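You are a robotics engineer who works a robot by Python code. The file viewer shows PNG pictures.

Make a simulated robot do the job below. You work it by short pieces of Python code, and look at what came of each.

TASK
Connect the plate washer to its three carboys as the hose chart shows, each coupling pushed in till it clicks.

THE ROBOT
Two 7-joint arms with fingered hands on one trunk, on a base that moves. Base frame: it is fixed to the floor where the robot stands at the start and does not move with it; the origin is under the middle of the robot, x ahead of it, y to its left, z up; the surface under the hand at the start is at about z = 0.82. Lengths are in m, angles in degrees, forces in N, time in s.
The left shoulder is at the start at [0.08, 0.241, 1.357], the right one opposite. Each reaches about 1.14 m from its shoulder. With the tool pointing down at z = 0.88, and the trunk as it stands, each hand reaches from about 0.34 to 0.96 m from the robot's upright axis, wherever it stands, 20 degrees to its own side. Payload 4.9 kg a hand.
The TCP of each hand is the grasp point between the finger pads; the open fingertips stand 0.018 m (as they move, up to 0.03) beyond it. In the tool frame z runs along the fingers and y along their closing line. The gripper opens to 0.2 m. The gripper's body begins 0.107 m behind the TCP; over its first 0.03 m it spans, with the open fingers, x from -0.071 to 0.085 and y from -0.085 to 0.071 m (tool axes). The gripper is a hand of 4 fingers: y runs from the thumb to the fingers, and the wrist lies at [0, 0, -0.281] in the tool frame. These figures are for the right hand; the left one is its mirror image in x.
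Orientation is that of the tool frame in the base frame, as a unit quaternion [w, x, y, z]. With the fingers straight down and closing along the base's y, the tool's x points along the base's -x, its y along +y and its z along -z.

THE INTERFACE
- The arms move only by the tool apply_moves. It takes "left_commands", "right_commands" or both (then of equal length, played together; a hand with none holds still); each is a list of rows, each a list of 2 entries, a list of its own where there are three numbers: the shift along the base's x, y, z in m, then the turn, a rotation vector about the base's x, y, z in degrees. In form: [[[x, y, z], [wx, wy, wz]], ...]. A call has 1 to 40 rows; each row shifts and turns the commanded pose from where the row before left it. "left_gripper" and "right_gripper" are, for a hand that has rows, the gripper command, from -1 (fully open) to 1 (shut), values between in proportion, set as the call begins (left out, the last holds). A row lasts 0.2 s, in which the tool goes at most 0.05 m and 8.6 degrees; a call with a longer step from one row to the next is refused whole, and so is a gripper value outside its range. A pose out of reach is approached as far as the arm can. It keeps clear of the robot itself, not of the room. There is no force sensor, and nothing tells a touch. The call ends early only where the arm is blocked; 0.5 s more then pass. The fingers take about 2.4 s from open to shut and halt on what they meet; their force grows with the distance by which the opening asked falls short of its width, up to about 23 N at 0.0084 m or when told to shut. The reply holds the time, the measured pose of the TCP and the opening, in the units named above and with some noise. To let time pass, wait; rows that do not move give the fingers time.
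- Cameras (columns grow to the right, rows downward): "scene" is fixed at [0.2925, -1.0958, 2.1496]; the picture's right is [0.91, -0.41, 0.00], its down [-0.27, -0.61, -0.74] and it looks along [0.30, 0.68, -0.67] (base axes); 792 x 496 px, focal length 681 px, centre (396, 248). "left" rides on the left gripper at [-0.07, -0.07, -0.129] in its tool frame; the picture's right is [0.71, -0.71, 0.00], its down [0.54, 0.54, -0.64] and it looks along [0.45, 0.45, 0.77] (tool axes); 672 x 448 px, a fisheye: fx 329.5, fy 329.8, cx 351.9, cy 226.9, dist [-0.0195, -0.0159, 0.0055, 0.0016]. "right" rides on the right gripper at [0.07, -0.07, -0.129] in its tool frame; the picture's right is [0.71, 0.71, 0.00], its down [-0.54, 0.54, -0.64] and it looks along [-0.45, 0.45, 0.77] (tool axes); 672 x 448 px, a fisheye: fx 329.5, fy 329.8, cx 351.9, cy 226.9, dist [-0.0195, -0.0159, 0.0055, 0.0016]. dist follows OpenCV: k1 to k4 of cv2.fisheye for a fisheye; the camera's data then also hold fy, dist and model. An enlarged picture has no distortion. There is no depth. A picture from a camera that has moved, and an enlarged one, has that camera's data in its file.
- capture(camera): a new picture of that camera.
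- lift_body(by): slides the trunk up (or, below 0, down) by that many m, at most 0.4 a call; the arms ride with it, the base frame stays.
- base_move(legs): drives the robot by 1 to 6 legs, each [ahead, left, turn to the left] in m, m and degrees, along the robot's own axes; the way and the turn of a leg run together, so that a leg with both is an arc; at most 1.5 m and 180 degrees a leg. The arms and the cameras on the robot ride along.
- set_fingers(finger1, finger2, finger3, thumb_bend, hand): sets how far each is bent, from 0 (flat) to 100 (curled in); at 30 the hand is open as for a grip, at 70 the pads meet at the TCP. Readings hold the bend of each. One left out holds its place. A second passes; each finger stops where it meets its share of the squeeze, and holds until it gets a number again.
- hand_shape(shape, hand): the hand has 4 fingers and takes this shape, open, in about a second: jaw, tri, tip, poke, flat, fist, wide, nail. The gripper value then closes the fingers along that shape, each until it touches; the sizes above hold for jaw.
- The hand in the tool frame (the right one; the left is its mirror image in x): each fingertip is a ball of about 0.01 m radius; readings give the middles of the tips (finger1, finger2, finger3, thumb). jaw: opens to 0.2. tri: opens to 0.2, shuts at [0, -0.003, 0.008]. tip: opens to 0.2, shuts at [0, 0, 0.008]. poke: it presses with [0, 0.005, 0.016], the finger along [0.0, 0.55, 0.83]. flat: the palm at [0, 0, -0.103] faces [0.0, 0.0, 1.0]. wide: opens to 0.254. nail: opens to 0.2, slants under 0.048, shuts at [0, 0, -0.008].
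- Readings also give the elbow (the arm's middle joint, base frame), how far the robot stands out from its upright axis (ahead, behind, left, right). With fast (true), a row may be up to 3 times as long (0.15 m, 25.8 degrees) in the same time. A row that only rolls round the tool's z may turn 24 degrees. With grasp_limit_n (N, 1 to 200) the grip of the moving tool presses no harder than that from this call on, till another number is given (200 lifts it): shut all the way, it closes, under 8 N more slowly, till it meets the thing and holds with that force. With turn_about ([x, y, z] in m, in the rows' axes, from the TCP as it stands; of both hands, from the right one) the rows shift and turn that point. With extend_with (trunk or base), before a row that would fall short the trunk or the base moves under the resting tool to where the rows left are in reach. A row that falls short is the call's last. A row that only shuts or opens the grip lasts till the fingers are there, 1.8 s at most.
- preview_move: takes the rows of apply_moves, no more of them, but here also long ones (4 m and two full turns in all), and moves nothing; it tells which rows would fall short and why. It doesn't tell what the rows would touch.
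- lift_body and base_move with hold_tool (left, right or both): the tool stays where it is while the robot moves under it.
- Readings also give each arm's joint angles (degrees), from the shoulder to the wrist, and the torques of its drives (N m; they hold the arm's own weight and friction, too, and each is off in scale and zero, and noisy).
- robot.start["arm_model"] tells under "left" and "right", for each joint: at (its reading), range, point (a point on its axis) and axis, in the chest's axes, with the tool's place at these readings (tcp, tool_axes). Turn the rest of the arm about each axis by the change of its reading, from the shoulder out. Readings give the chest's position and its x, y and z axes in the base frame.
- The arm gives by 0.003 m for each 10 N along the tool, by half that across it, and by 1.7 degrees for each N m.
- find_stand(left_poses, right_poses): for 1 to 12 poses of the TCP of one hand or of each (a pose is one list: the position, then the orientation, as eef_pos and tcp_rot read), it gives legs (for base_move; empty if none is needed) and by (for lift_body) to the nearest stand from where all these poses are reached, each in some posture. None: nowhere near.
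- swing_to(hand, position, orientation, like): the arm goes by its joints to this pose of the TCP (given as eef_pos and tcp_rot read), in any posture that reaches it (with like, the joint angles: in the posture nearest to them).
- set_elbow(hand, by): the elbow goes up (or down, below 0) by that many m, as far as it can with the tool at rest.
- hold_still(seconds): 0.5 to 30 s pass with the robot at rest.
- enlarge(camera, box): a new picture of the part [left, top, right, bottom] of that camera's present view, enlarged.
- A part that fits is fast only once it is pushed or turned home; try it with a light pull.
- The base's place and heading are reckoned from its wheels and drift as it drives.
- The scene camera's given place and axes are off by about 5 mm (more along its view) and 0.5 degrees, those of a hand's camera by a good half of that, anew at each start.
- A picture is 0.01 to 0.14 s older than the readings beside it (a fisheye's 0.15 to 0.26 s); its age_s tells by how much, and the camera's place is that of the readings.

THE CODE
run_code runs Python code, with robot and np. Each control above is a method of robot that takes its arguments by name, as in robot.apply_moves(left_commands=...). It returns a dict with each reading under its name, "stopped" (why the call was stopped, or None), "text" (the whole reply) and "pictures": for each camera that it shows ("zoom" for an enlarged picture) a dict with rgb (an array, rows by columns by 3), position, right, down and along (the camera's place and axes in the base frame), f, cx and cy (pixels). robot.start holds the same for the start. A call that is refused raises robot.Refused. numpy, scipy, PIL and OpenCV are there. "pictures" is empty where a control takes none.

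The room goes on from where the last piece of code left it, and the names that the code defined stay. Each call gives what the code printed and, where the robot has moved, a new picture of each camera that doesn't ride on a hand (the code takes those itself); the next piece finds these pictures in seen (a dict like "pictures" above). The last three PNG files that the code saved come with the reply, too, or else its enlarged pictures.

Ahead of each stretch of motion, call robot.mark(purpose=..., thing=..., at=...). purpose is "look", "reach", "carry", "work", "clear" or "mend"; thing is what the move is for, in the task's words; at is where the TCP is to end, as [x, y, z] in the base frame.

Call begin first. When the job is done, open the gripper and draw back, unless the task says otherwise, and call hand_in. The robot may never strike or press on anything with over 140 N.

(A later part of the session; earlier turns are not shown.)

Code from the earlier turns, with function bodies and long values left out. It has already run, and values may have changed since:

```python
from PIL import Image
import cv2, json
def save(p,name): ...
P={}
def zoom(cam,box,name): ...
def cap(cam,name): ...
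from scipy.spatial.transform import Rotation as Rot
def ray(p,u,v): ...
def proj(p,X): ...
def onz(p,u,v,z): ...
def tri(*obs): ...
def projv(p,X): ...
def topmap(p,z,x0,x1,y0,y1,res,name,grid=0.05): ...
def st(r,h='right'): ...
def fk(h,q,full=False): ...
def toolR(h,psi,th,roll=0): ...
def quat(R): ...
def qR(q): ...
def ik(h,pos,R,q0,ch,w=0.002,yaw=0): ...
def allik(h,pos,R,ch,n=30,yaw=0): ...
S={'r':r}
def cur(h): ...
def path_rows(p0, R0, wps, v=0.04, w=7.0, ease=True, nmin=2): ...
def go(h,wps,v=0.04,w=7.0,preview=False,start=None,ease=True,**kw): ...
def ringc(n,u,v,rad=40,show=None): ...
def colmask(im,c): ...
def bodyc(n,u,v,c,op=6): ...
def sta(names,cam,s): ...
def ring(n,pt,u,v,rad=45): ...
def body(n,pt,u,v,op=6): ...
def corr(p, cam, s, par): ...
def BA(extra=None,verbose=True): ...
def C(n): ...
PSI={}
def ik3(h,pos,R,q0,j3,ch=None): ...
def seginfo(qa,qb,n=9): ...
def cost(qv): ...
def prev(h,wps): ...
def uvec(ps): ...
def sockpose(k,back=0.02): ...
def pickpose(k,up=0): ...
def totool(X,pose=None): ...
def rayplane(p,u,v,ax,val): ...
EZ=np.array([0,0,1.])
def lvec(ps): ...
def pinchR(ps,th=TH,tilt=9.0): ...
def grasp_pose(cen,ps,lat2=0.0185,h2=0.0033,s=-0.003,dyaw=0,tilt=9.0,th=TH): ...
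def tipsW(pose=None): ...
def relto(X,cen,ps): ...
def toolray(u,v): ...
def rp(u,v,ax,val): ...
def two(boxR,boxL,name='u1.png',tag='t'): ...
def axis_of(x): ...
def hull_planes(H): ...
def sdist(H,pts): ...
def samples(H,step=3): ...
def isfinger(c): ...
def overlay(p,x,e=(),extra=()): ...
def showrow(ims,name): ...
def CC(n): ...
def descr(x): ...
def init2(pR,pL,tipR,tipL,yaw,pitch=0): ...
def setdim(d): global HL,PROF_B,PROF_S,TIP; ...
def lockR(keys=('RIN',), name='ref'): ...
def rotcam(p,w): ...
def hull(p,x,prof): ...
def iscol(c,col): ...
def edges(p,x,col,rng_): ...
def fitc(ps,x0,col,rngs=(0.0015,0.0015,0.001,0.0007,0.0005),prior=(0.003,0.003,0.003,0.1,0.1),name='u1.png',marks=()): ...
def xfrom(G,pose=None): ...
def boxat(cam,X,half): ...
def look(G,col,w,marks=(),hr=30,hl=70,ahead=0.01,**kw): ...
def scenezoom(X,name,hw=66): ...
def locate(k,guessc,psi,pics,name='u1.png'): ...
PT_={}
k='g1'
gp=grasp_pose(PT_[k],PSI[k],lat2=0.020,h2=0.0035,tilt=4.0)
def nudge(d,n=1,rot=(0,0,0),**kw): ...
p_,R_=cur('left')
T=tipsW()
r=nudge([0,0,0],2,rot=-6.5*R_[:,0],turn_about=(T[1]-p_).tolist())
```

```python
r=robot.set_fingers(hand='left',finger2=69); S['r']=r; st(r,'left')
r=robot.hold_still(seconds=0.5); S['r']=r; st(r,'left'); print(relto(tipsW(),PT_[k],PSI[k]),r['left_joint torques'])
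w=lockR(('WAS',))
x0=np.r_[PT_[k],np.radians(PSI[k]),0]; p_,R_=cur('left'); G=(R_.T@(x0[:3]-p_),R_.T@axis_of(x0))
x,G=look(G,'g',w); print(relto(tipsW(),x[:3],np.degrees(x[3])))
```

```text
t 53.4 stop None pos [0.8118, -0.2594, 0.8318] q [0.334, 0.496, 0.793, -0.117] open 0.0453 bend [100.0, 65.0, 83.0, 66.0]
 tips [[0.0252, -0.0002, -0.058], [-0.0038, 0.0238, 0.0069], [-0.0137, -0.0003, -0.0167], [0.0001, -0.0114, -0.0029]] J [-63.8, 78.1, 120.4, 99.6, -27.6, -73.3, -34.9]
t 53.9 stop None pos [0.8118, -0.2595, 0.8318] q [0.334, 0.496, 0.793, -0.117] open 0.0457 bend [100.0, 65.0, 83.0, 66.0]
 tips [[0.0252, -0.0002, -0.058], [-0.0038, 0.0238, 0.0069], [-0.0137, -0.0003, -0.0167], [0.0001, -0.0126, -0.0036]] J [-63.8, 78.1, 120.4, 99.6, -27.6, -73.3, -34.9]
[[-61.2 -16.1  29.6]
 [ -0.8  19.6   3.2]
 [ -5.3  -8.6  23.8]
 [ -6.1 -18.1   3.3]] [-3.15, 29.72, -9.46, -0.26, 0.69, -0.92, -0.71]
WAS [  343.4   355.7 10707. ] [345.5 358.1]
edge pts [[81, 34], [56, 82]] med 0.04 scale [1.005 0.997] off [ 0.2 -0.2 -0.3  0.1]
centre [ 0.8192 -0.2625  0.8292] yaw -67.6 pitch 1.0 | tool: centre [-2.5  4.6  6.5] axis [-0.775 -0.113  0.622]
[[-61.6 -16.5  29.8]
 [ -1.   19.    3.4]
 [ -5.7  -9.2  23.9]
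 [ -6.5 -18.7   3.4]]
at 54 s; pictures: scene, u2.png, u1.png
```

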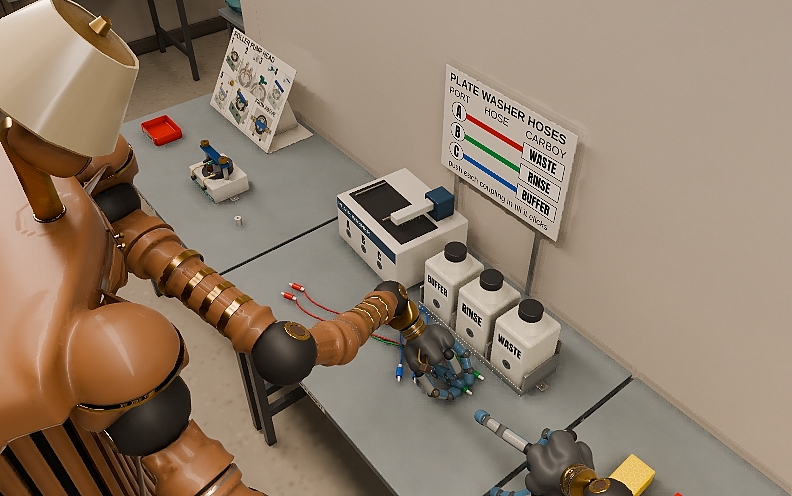

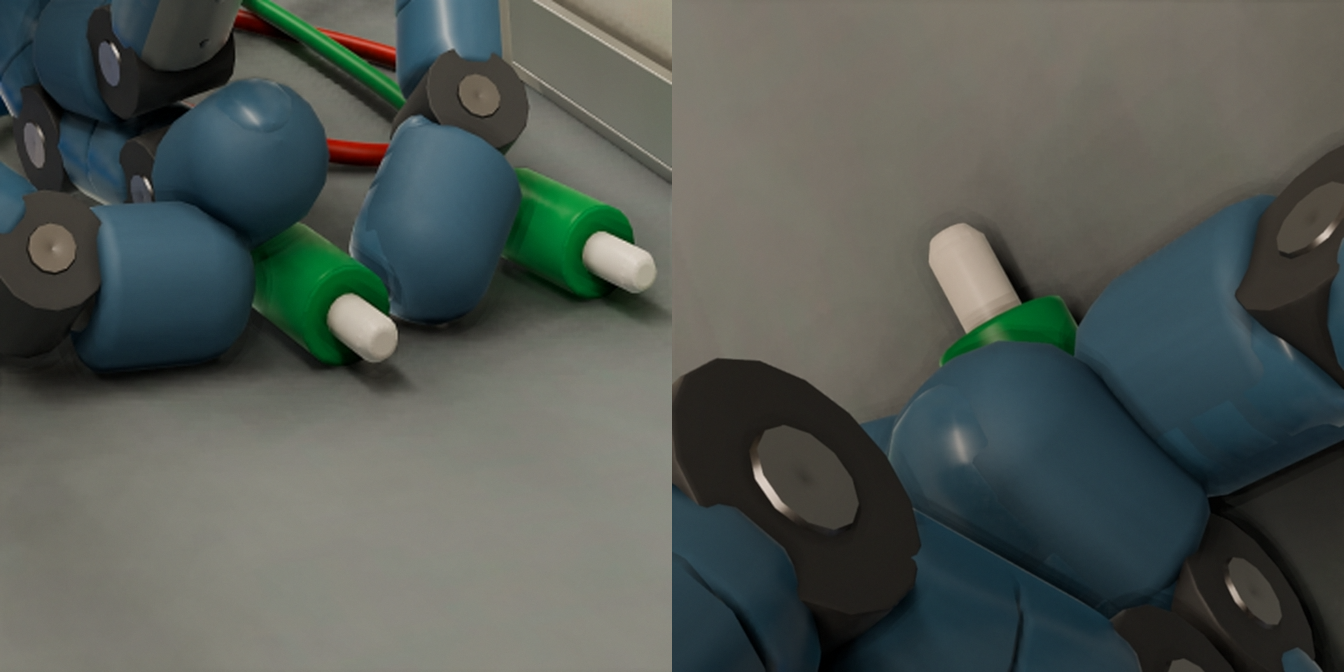

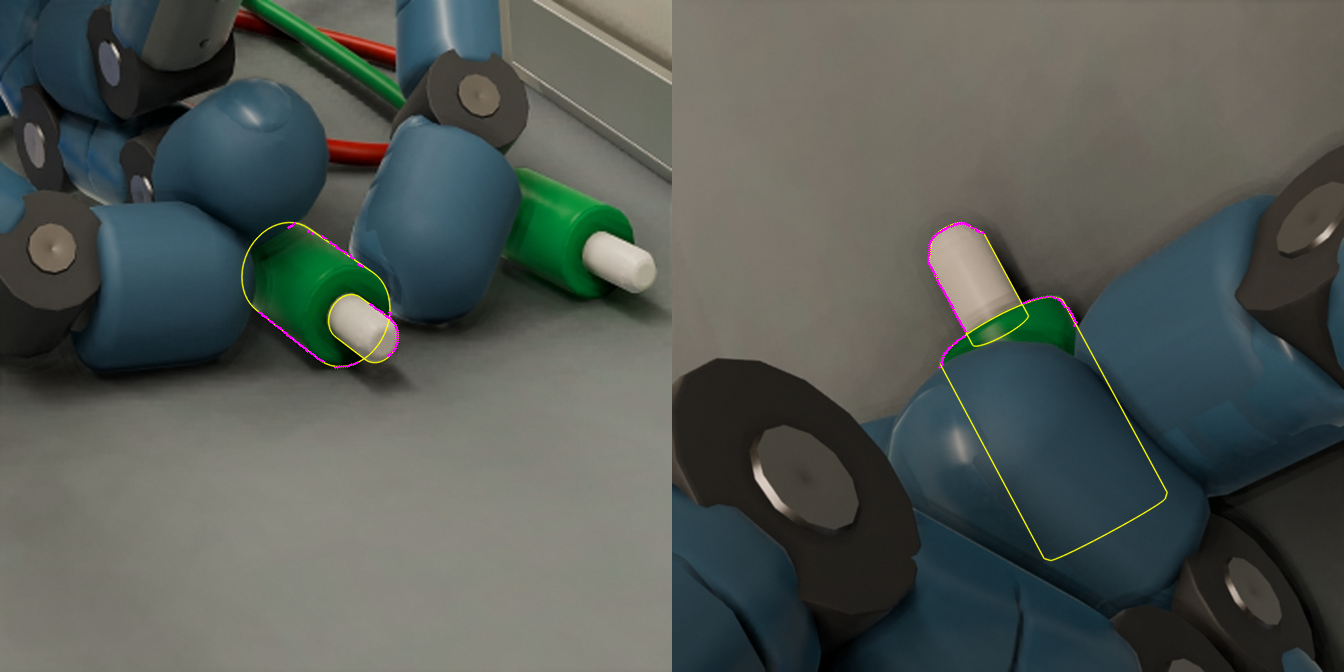

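```python
r=nudge([0,0,0.003],3,grasp_limit_n=14); st(r,'left')
r=robot.hold_still(seconds=0.5); S['r']=r; st(r,'left'); print(r['left_joint torques'])
p_,R_=cur('left'); G=(R_.T@(x[:3]-p_),R_.T@axis_of(x))
x,G=look(G,'g',w); print(relto(tipsW(),x[:3],np.degrees(x[3])))
```

```text
t 55.0 stop None pos [0.8111, -0.2608, 0.8324] q [0.331, 0.497, 0.793, -0.12] open 0.0444 bend [100.0, 65.0, 83.0, 65.0]
 tips [[0.0252, -0.0002, -0.058], [-0.0024, 0.024, 0.0068], [-0.0133, 0.001, -0.0174], [-0.0005, -0.0113, -0.0045]] J [-63.8, 78.2, 120.3, 99.7, -28.0, -73.6, -34.7]
t 55.5 stop None pos [0.8115, -0.261, 0.8329] q [0.331, 0.497, 0.793, -0.12] open 0.0461 bend [100.0, 65.0, 83.0, 66.0]
 tips [[0.0252, -0.0002, -0.058], [-0.0024, 0.024, 0.0068], [-0.0135, -0.0007, -0.0172], [0.0002, -0.0126, -0.0026]] J [-63.8, 78.2, 120.3, 99.7, -28.1, -73.6, -34.6]
[-2.23, 31.87, -12.24, 0.8, 1.38, -0.67, -0.71]
edge pts [[83, 38], [47, 96]] med 0.04 scale [1.009 0.998] off [ 0.5 -0.4 -0.7  0.3]
centre [ 0.8192 -0.2623  0.8292] yaw -67.3 pitch 0.8 | tool: centre [-0.7  5.6  6.6] axis [-0.774 -0.103  0.625]
[[-60.2 -16.7  31.1]
 [ -0.5  18.2   3.5]
 [ -4.7 -10.4  25.3]
 [ -4.6 -19.5   3.8]]
at 56 s; pictures: scene, u2.png, u1.png
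```

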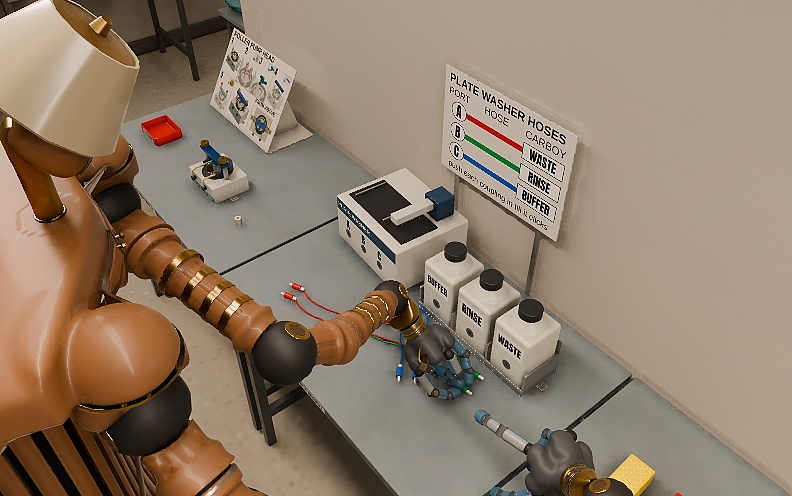

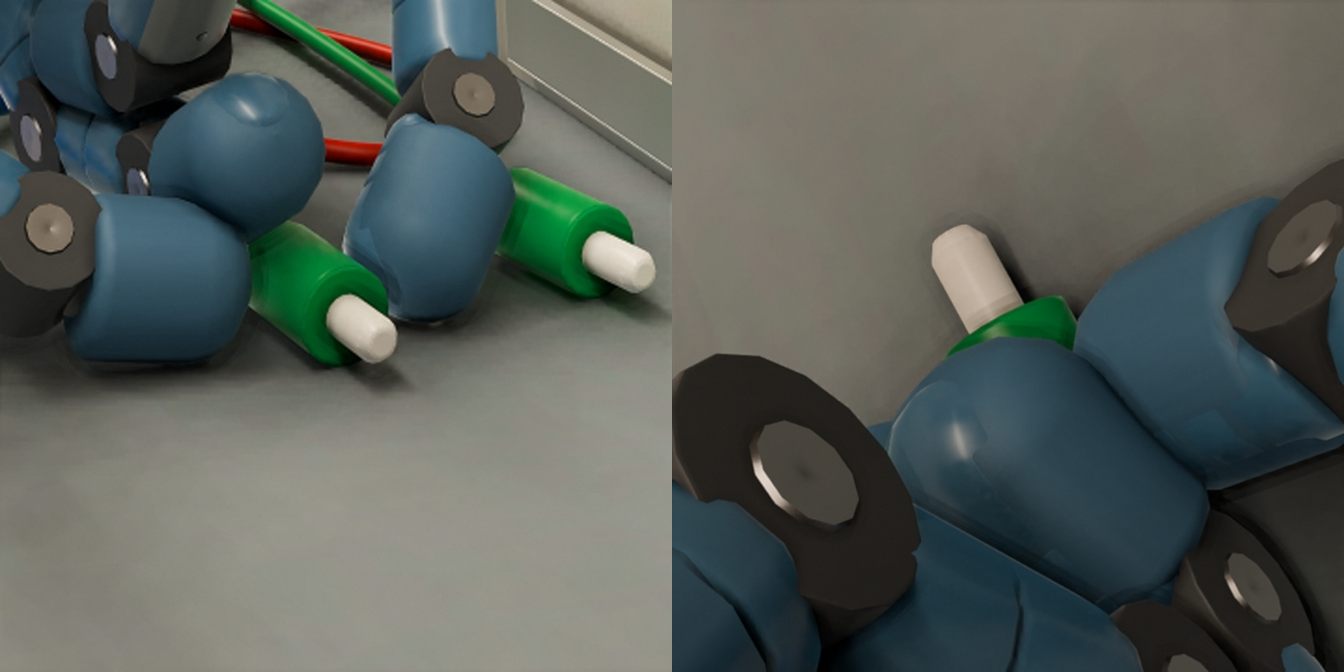

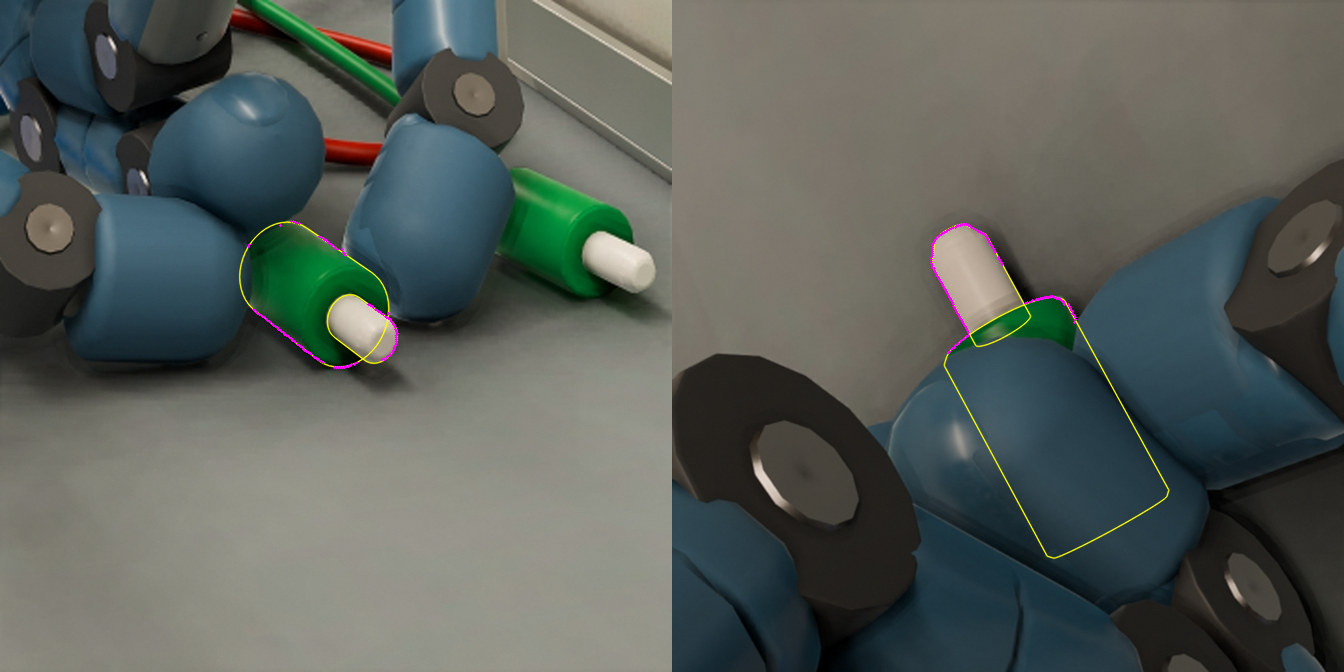

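```python
r=robot.set_fingers(hand='left',finger2=70); S['r']=r; st(r,'left'); print(r['left_joint torques'])
p_,R_=cur('left'); G=(R_.T@(x[:3]-p_),R_.T@axis_of(x))
x,G=look(G,'g',w); print(relto(tipsW(),x[:3],np.degrees(x[3])))
```

```text
t 56.5 stop None pos [0.8114, -0.2604, 0.834] q [0.332, 0.497, 0.793, -0.118] open 0.0439 bend [100.0, 66.0, 83.0, 66.0]
 tips [[0.0252, -0.0002, -0.058], [-0.0008, 0.0214, 0.0073], [-0.0135, -0.0007, -0.0172], [-0.0001, -0.0118, -0.0065]] J [-63.8, 78.2, 120.2, 99.8, -27.9, -73.6, -34.7]
[-2.46, 29.74, -10.03, 0.89, 0.74, -0.86, -0.66]
edge pts [[90, 34], [44, 79]] med 0.04 scale [1.013 0.999] off [ 0.5 -0.4 -0.7  0.3]
centre [ 0.8184 -0.2613  0.8286] yaw -67.9 pitch 0.8 | tool: centre [0.8 4.8 7.4] axis [-0.774 -0.115  0.622]
[[-59.5 -17.   32.7]
 [ -0.8  16.3   3.5]
 [ -4.  -10.   26.9]
 [ -6.1 -18.9   8.7]]
at 57 s; pictures: scene, u2.png, u1.png
```

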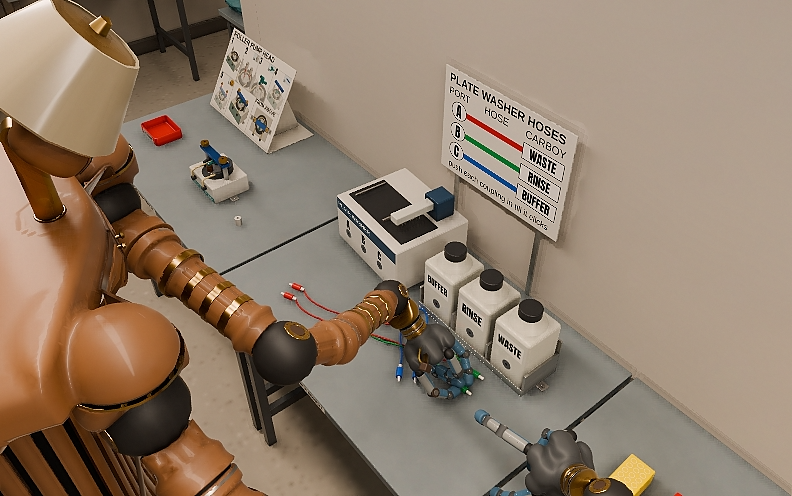

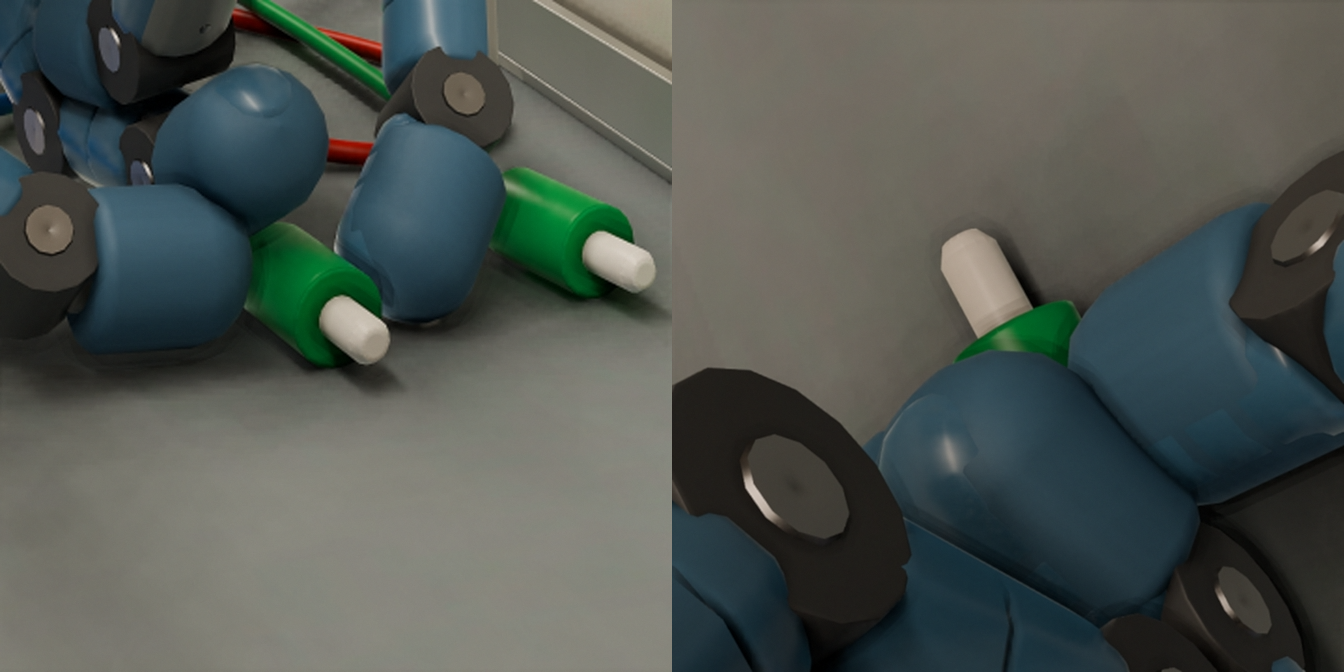

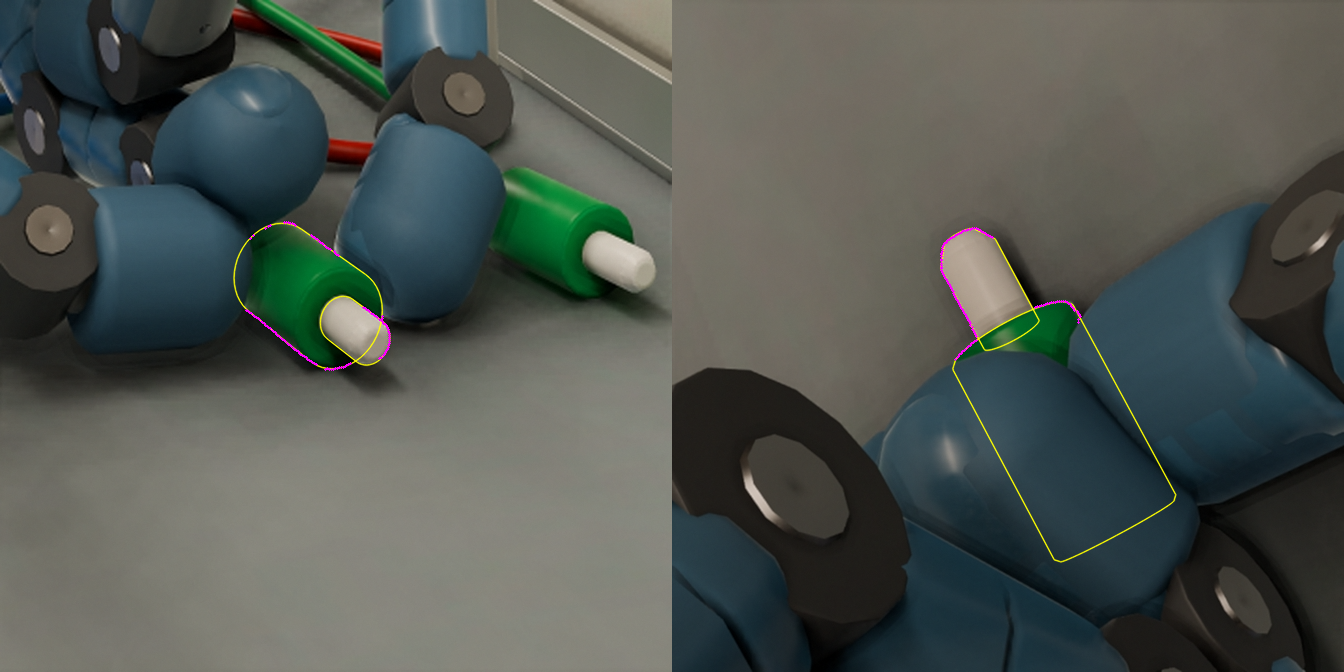

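```python
robot.mark(purpose='mend',thing='green hose coupling (new grip)',at=[0.80,-0.26,0.89])
r=robot.set_fingers(hand='left',finger2=61,thumb_bend=58); S['r']=r; print(r['clock'],r['left_bend'],r['left_fingertips'])
def toolA(ps,th,tilt=0):
    return toolR('left',ps,th)@Rot.from_euler('x',-tilt,degrees=True).as_matrix()@Rot.from_euler('z',-90,degrees=True).as_matrix()
print(toolA(0,0))
p_,R_=cur('left')
r=go('left',[(p_+[0,0,0.02],R_),(np.array([0.795,-0.26,0.895]),toolR('left',-68,42)@Rot.from_euler('z',-20,degrees=True).as_matrix())],v=0.02,grasp_limit_n=200); st(r,'left')
r=robot.set_fingers(hand='left',finger3=60,finger2=58,thumb_bend=55); S['r']=r; print(r['clock'],r['left_bend'],r['left_fingertips'])
r=robot.set_fingers(hand='left',finger1=60); S['r']=r; print(r['clock'],r['left_bend'],r['left_fingertips'])
```

```text
57.8 [100.0, 62.0, 83.0, 58.0] [[0.0252, -0.0002, -0.058], [0.0003, 0.0306, 0.0064], [-0.0135, -0.0007, -0.0172], [-0.0001, -0.0302, -0.004]]
[[-0. -1.  0.]
 [-1.  0.  0.]
 [ 0.  0. -1.]]
t 59.6 stop None pos [0.7941, -0.2593, 0.8942] q [0.26, 0.378, 0.853, -0.25] open 0.0617 bend [100.0, 61.0, 83.0, 57.0]
 tips [[0.0252, -0.0002, -0.058], [0.0002, 0.0311, 0.0083], [-0.0135, -0.0007, -0.0172], [0.0, -0.0368, 0.0049]] J [-57.2, 87.8, 121.5, 101.9, -42.4, -83.2, -18.6]
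60.9 [100.0, 57.0, 71.0, 55.0] [[0.0248, 0.0001, -0.0568], [-0.0001, 0.0419, 0.0081], [0.0141, 0.0004, 0.0016], [0.0005, -0.0469, 0.0081]]
62.2 [83.0, 57.0, 60.0, 55.0] [[0.0074, 0.0001, -0.0216], [-0.0001, 0.0419, 0.0081], [0.0347, 0.0001, 0.0091], [-0.0003, -0.0478, 0.0087]]
at 62 s; pictures: scene
```

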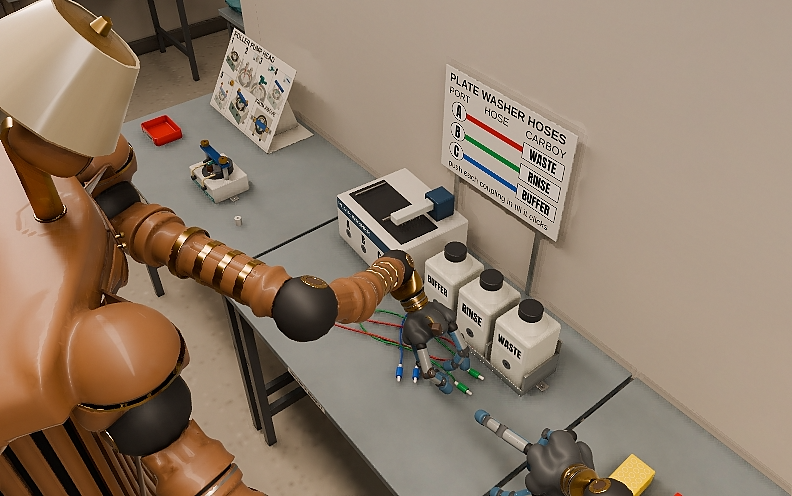

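```python
r=go('left',[(np.array([0.797,-0.26,0.897]),toolA(-68,42))],w=7.5); st(r,'left')
r=robot.set_fingers(hand='left',thumb_bend=100); S['r']=r; print(r['clock'],r['left_bend'],r['left_fingertips'])
for i in range(5):
    b0=r['left_bend']; r=robot.hold_still(seconds=0.5); S['r']=r; print(r['clock'],r['left_bend'],r['left_fingertips'][3])
    if r['left_bend'][3]>=98 or r['left_bend']==b0: break
cap('left','L10'); zoom('right',[300,80,480,260],'t1'); Image.fromarray(P['t1']['rgb'][::-1,::-1]).save('t1.png')
```

```text
t 65.1 stop None pos [0.7977, -0.2604, 0.8973] q [0.066, -0.177, 0.917, -0.351] open 0.0437 bend [60.0, 57.0, 60.0, 55.0]
 tips [[-0.0347, 0.0, 0.0084], [-0.0001, 0.0419, 0.0081], [0.0347, 0.0001, 0.0091], [-0.0003, -0.0478, 0.0087]] J [-52.6, 93.5, 127.9, 100.5, -48.3, -77.3, 46.4]
66.3 [60.0, 57.0, 60.0, 88.0] [[-0.0347, 0.0, 0.0084], [-0.0001, 0.0419, 0.0081], [0.0347, 0.0001, 0.0091], [-0.0004, 0.0063, -0.0121]]
66.8 [60.0, 57.0, 60.0, 94.0] [0.0001, 0.0285, -0.0363]
67.3 [60.0, 57.0, 60.0, 100.0] [-0.0002, 0.0353, -0.0487]
at 67 s; pictures: scene, L10.png, t1.png
```

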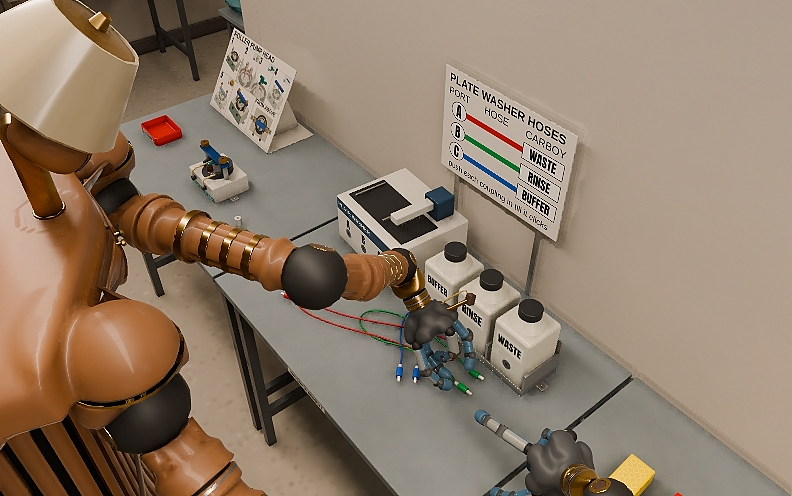

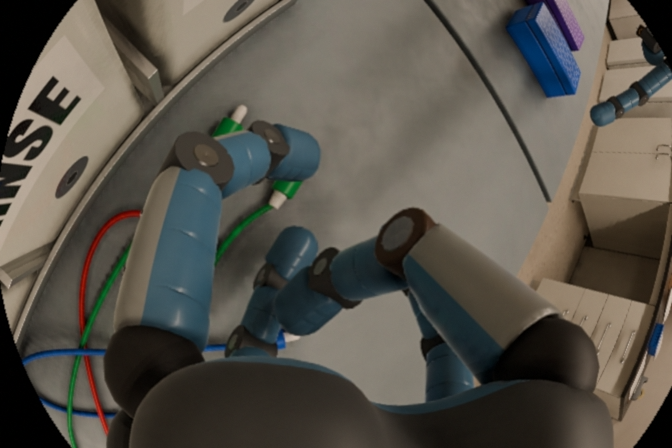

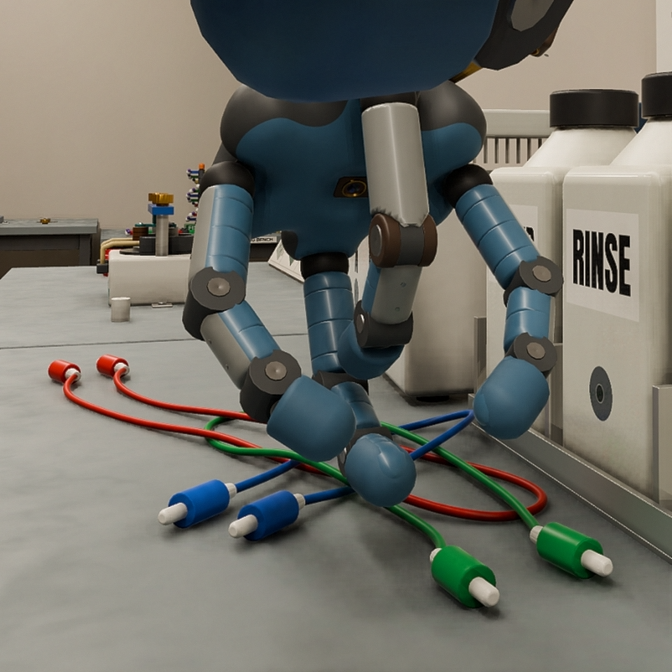

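```python
r=robot.set_fingers(hand='left',finger2=83,finger1=64,finger3=64); S['r']=r; print(r['clock'],r['left_bend'],r['left_fingertips'])
for i in range(3):
    b0=r['left_bend']; r=robot.hold_still(seconds=0.5); S['r']=r; print(r['clock'],r['left_bend'],r['left_fingertips'])
    if r['left_bend'][1]>=83 or r['left_bend']==b0: break
cap('left','L10'); zoom('right',[320,80,460,220],'t1'); Image.fromarray(P['t1']['rgb'][::-1,::-1]).save('t1.png')
ps=scenezoom(np.array([0.81,-0.25,0.84]),'tS'); save(P['tS'],'u3.png')
```

```text
68.5 [64.0, 72.0, 64.0, 100.0] [[-0.0256, -0.0005, 0.0078], [0.0001, 0.0128, -0.0013], [0.0246, -0.0005, 0.0083], [-0.0002, 0.0353, -0.0487]]
69.0 [64.0, 75.0, 64.0, 100.0] [[-0.0256, -0.0005, 0.0078], [0.0, 0.0043, -0.0053], [0.0246, -0.0005, 0.0083], [0.0003, 0.0333, -0.0498]]
69.5 [64.0, 76.0, 64.0, 100.0] [[-0.0256, -0.0005, 0.0078], [0.0005, 0.0018, -0.0065], [0.0246, -0.0005, 0.0083], [0.0002, 0.0335, -0.0511]]
70.0 [64.0, 77.0, 64.0, 100.0] [[-0.0256, -0.0005, 0.0078], [0.0003, 0.0005, -0.0069], [0.0246, -0.0005, 0.0083], [-0.0005, 0.0324, -0.0508]]
at 70 s; pictures: scene, L10.png, t1.png, u3.png
```

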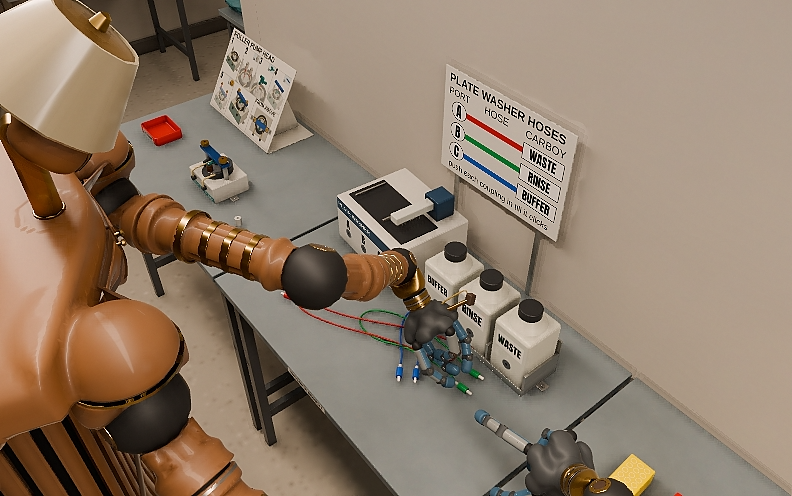

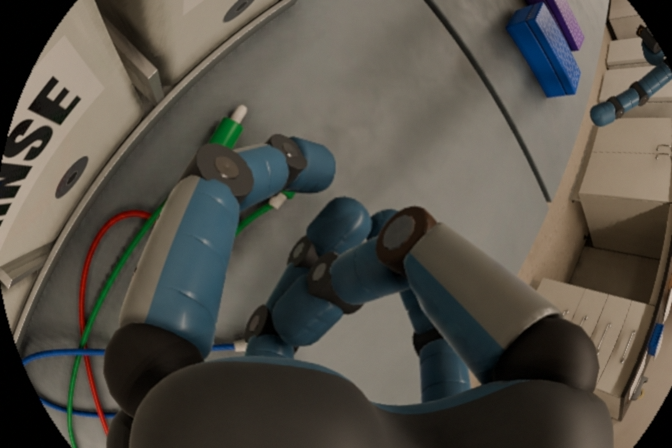

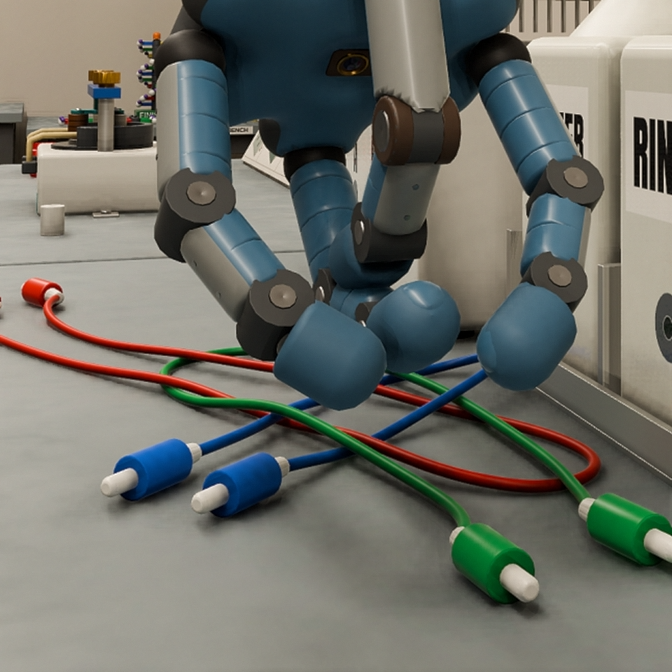

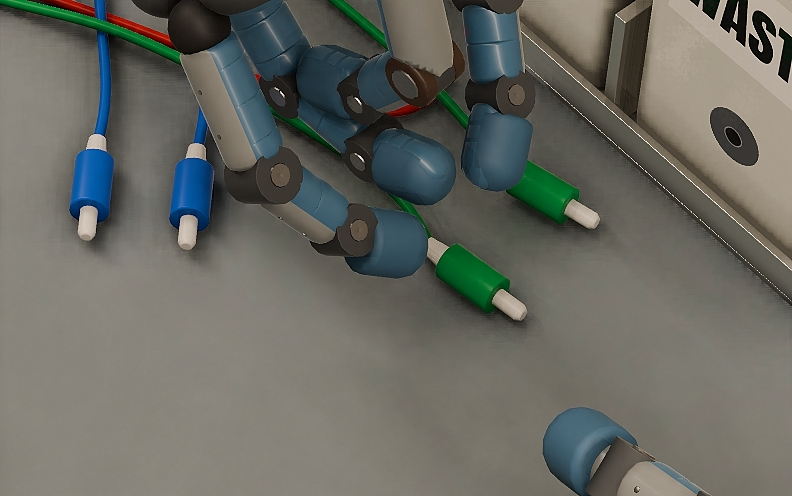

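```python
def sf(**kw):
    r=robot.set_fingers(hand='left',**kw); S['r']=r; print(r['clock'],r['left_bend'],r['left_fingertips']); return r
def hs(t=0.5):
    r=robot.hold_still(seconds=t); S['r']=r; print(r['clock'],r['left_bend'],r['left_fingertips']); return r
sf(finger2=62); r=sf(thumb_bend=58)
if r['left_fingertips'][3][1]>-0.012: r=hs()
r=sf(finger2=100)
for i in range(4):
    if r['left_bend'][1]>=92: break
    r=hs()
r=sf(thumb_bend=90)
r=hs()
cap('left','L10'); zoom('right',[320,80,460,220],'t1'); Image.fromarray(P['t1']['rgb'][::-1,::-1]).save('t1.png')
ps=scenezoom(np.array([0.81,-0.25,0.84]),'tS'); save(P['tS'],'u3.png')
```

```text
71.1 [64.0, 63.0, 64.0, 100.0] [[-0.0256, -0.0005, 0.0078], [0.0003, 0.0279, 0.0082], [0.0246, -0.0005, 0.0083], [0.0001, 0.0339, -0.0494]]
72.4 [64.0, 62.0, 64.0, 95.0] [[-0.0256, -0.0005, 0.0078], [0.0, 0.0303, 0.0088], [0.0246, -0.0005, 0.0083], [-0.0003, 0.0044, -0.0149]]
72.9 [64.0, 62.0, 64.0, 97.0] [[-0.0256, -0.0005, 0.0078], [0.0, 0.0303, 0.0088], [0.0246, -0.0005, 0.0083], [-0.0003, -0.0105, -0.0068]]
74.2 [64.0, 80.0, 64.0, 57.0] [[-0.0256, -0.0005, 0.0078], [-0.0001, -0.0059, -0.0149], [0.0246, -0.0005, 0.0083], [-0.0001, -0.0421, 0.0077]]
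74.7 [64.0, 88.0, 64.0, 57.0] [[-0.0256, -0.0005, 0.0078], [0.0003, -0.0188, -0.0293], [0.0246, -0.0005, 0.0083], [-0.0001, -0.0421, 0.0077]]
75.2 [64.0, 95.0, 64.0, 57.0] [[-0.0256, -0.0005, 0.0078], [-0.0004, -0.0273, -0.0447], [0.0246, -0.0005, 0.0083], [-0.0001, -0.0421, 0.0077]]
76.5 [64.0, 100.0, 64.0, 77.0] [[-0.0256, -0.0005, 0.0078], [-0.0004, -0.0259, -0.0572], [0.0246, -0.0005, 0.0083], [-0.0008, 0.0068, -0.0079]]
77.0 [64.0, 100.0, 64.0, 85.0] [[-0.0256, -0.0005, 0.0078], [-0.0002, -0.023, -0.0578], [0.0246, -0.0005, 0.0083], [-0.0002, 0.0181, -0.0202]]
at 77 s; pictures: scene, L10.png, t1.png, u3.png
```

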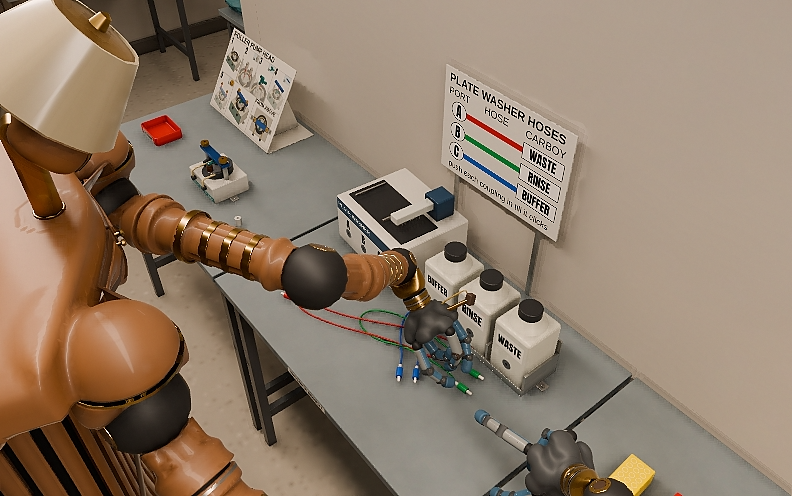

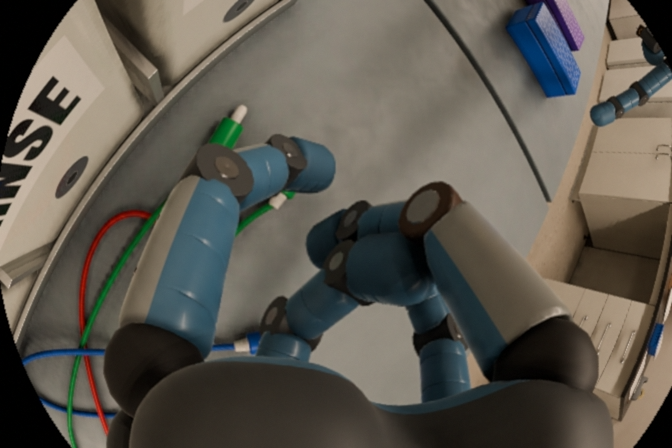

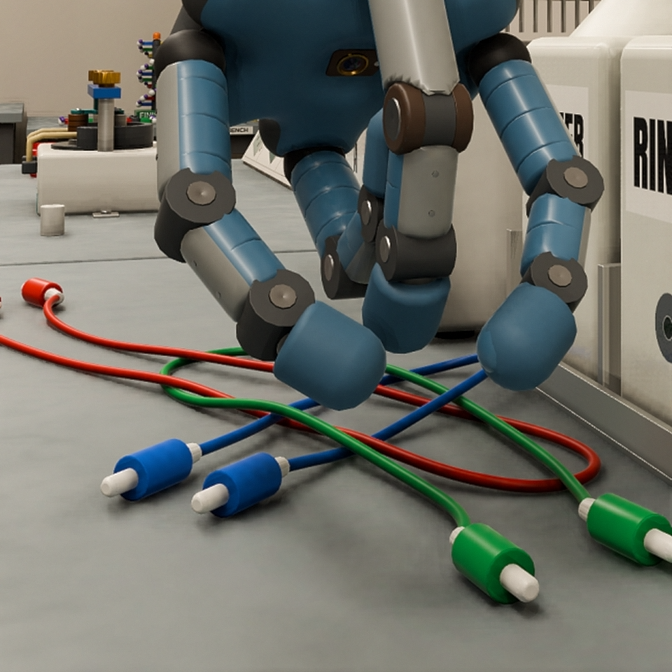

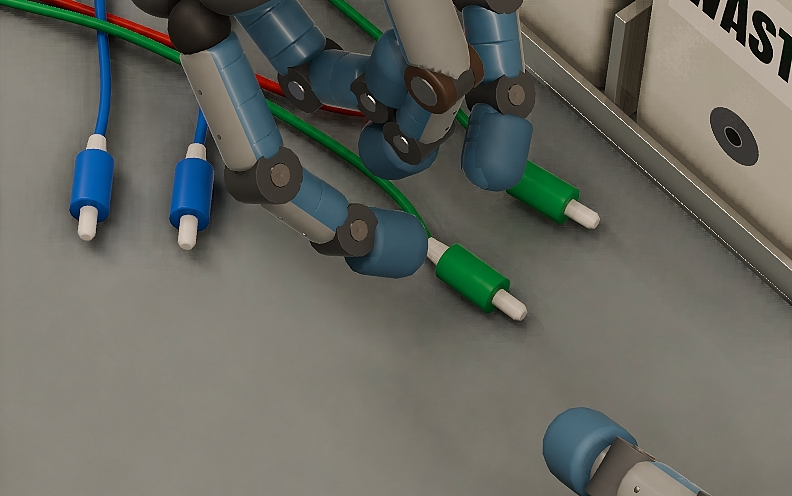

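```python
w=lockR(('WAS',)); X=PT_['g1']; two(boxat('right',X,30),boxat('left',X,70),'u2.png')
locate('g1',X,PSI['g1'],[rotcam(CC('tR'),w),ps])
print('thumb PIP',rp(428,207,0,-0.012),'DIP',rp(351,222,0,-0.011),'f2 PIP',rp(272,317,0,-0.012))
THA=39
def graspA(cen,ps,h=0.0037,s=-0.003,lat=0.0,dyaw=0,tilt=0.0,th=THA):
    R=toolA(ps+dyaw,th,tilt); c=np.array([0,0,0.0078])
    return np.array(cen)+s*uvec(ps)+lat*lvec(ps)+h*EZ-R@c,R
k='g1'; gp=graspA(PT_[k],PSI[k]); print(relto(tipsW(gp),PT_[k],PSI[k]))
robot.mark(purpose='mend',thing='green hose coupling (new grip)',at=gp[0].tolist())
r=go('left',[(gp[0]+0.02*EZ,gp[1]),gp],v=0.012,grasp_limit_n=4); st(r,'left'); print(relto(tipsW(),PT_[k],PSI[k]),r['left_joint torques'])
two(boxat('right',X,35),boxat('left',X,70),'u2.png')
```

```text
WAS [  344.2   356.6 10699. ] [346.2 358.9]
edge pts [[179, 37], [94, 29]] med 0.07 scale [1.003 0.991] off [-0.1  0.  -0.   0. ]
g1 [ 0.8181 -0.2631  0.8293] [-66.8298   0.304 ]
thumb PIP [-0.012   0.069   0.0612] DIP [-0.011   0.0049  0.0002] f2 PIP [-0.012  -0.0173 -0.0527]
[[ -2.6  25.6   4. ]
 [-26.4   0.2  69.2]
 [ -2.3 -24.6   3.6]
 [-34.7   0.2  14.1]]
t 79.0 stop None pos [0.8146, -0.2562, 0.839] q [0.066, -0.188, 0.924, -0.326] open 0.0281 bend [64.0, 100.0, 64.0, 83.0]
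 tips [[-0.0256, -0.0005, 0.0078], [0.0, -0.0233, -0.0602], [0.0246, -0.0005, 0.0083], [-0.0001, 0.0182, -0.0218]] J [-52.4, 85.8, 126.7, 93.1, -44.9, -74.2, 51.1]
[[ -2.4  25.1   4. ]
 [-27.4  -0.4  71.2]
 [ -2.2 -25.1   3.6]
 [-35.6  -0.3  15.3]] [-1.16, 34.79, -10.7, -1.9, 1.36, -0.93, -0.78]
at 79 s; pictures: scene, u1.png, u2.png
```

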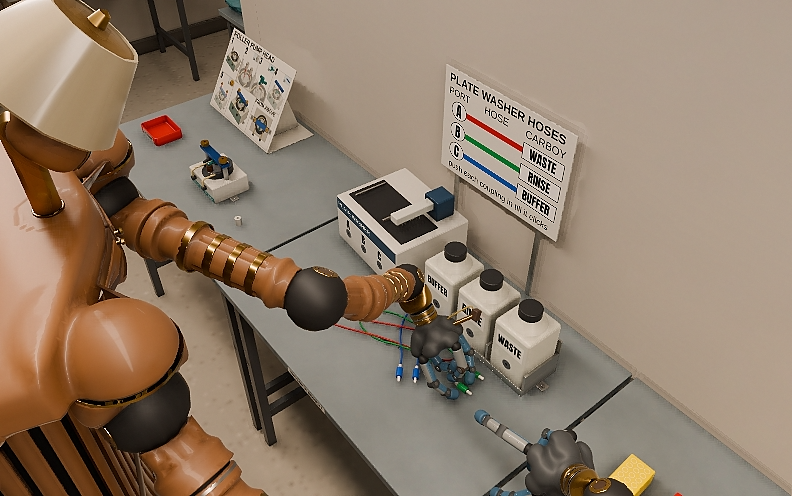

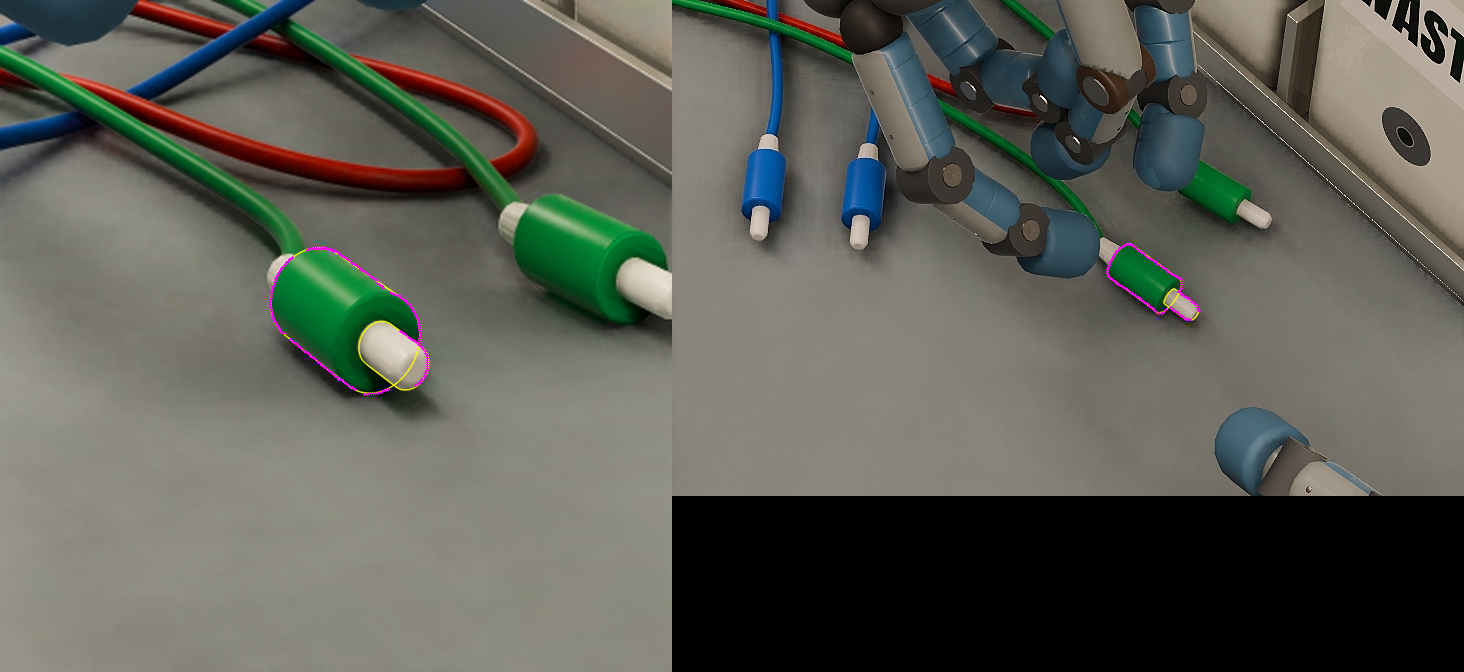

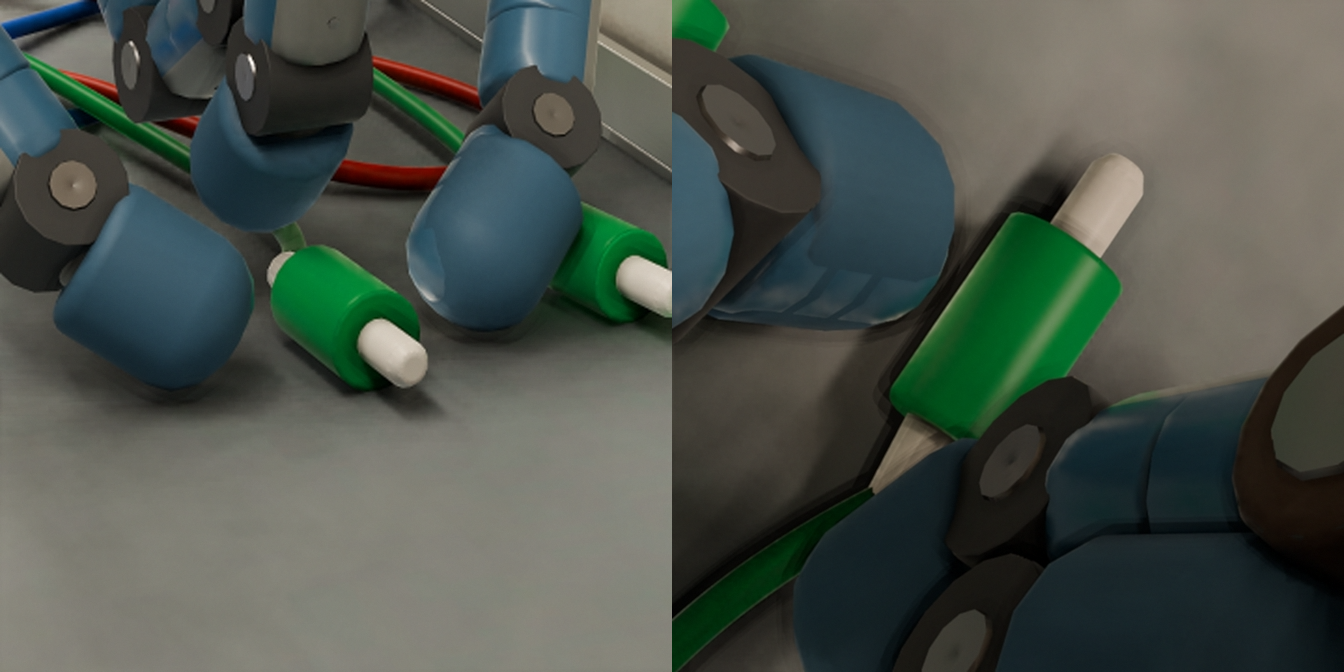

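```python
w=lockR(('WAS',)); pR=rotcam(CC('tR'),w); pL=CC('tL'); T=tipsW()
im=np.ascontiguousarray(pR['rgb']).copy(); iml=np.ascontiguousarray(pL['rgb']).copy()
for p,I in ((pR,im),(pL,iml)):
  for t in (T[0],T[2]):
    u,v=proj(p,t); rad=0.010*p['f']/((t-p['position'])@p['along'])
    cv2.circle(I,(int(u*16),int(v*16)),int(rad*16),(255,255,0),1,cv2.LINE_AA,4); cv2.drawMarker(I,(int(u),int(v)),(255,255,0),0,8)
    u,v=proj(p,np.r_[t[:2],0.8215]); cv2.drawMarker(I,(int(u),int(v)),(255,0,0),0,8)
xx=np.r_[PT_[k],np.radians(PSI[k]),0]
showrow([overlay(dict(pR,rgb=im),xx)[::-1,::-1],overlay(dict(pL,rgb=iml),xx)],'u1.png')
```

```text
WAS [  344.7   352.6 10683. ] [344.  357.5]
at 79 s; pictures: u1.png
```

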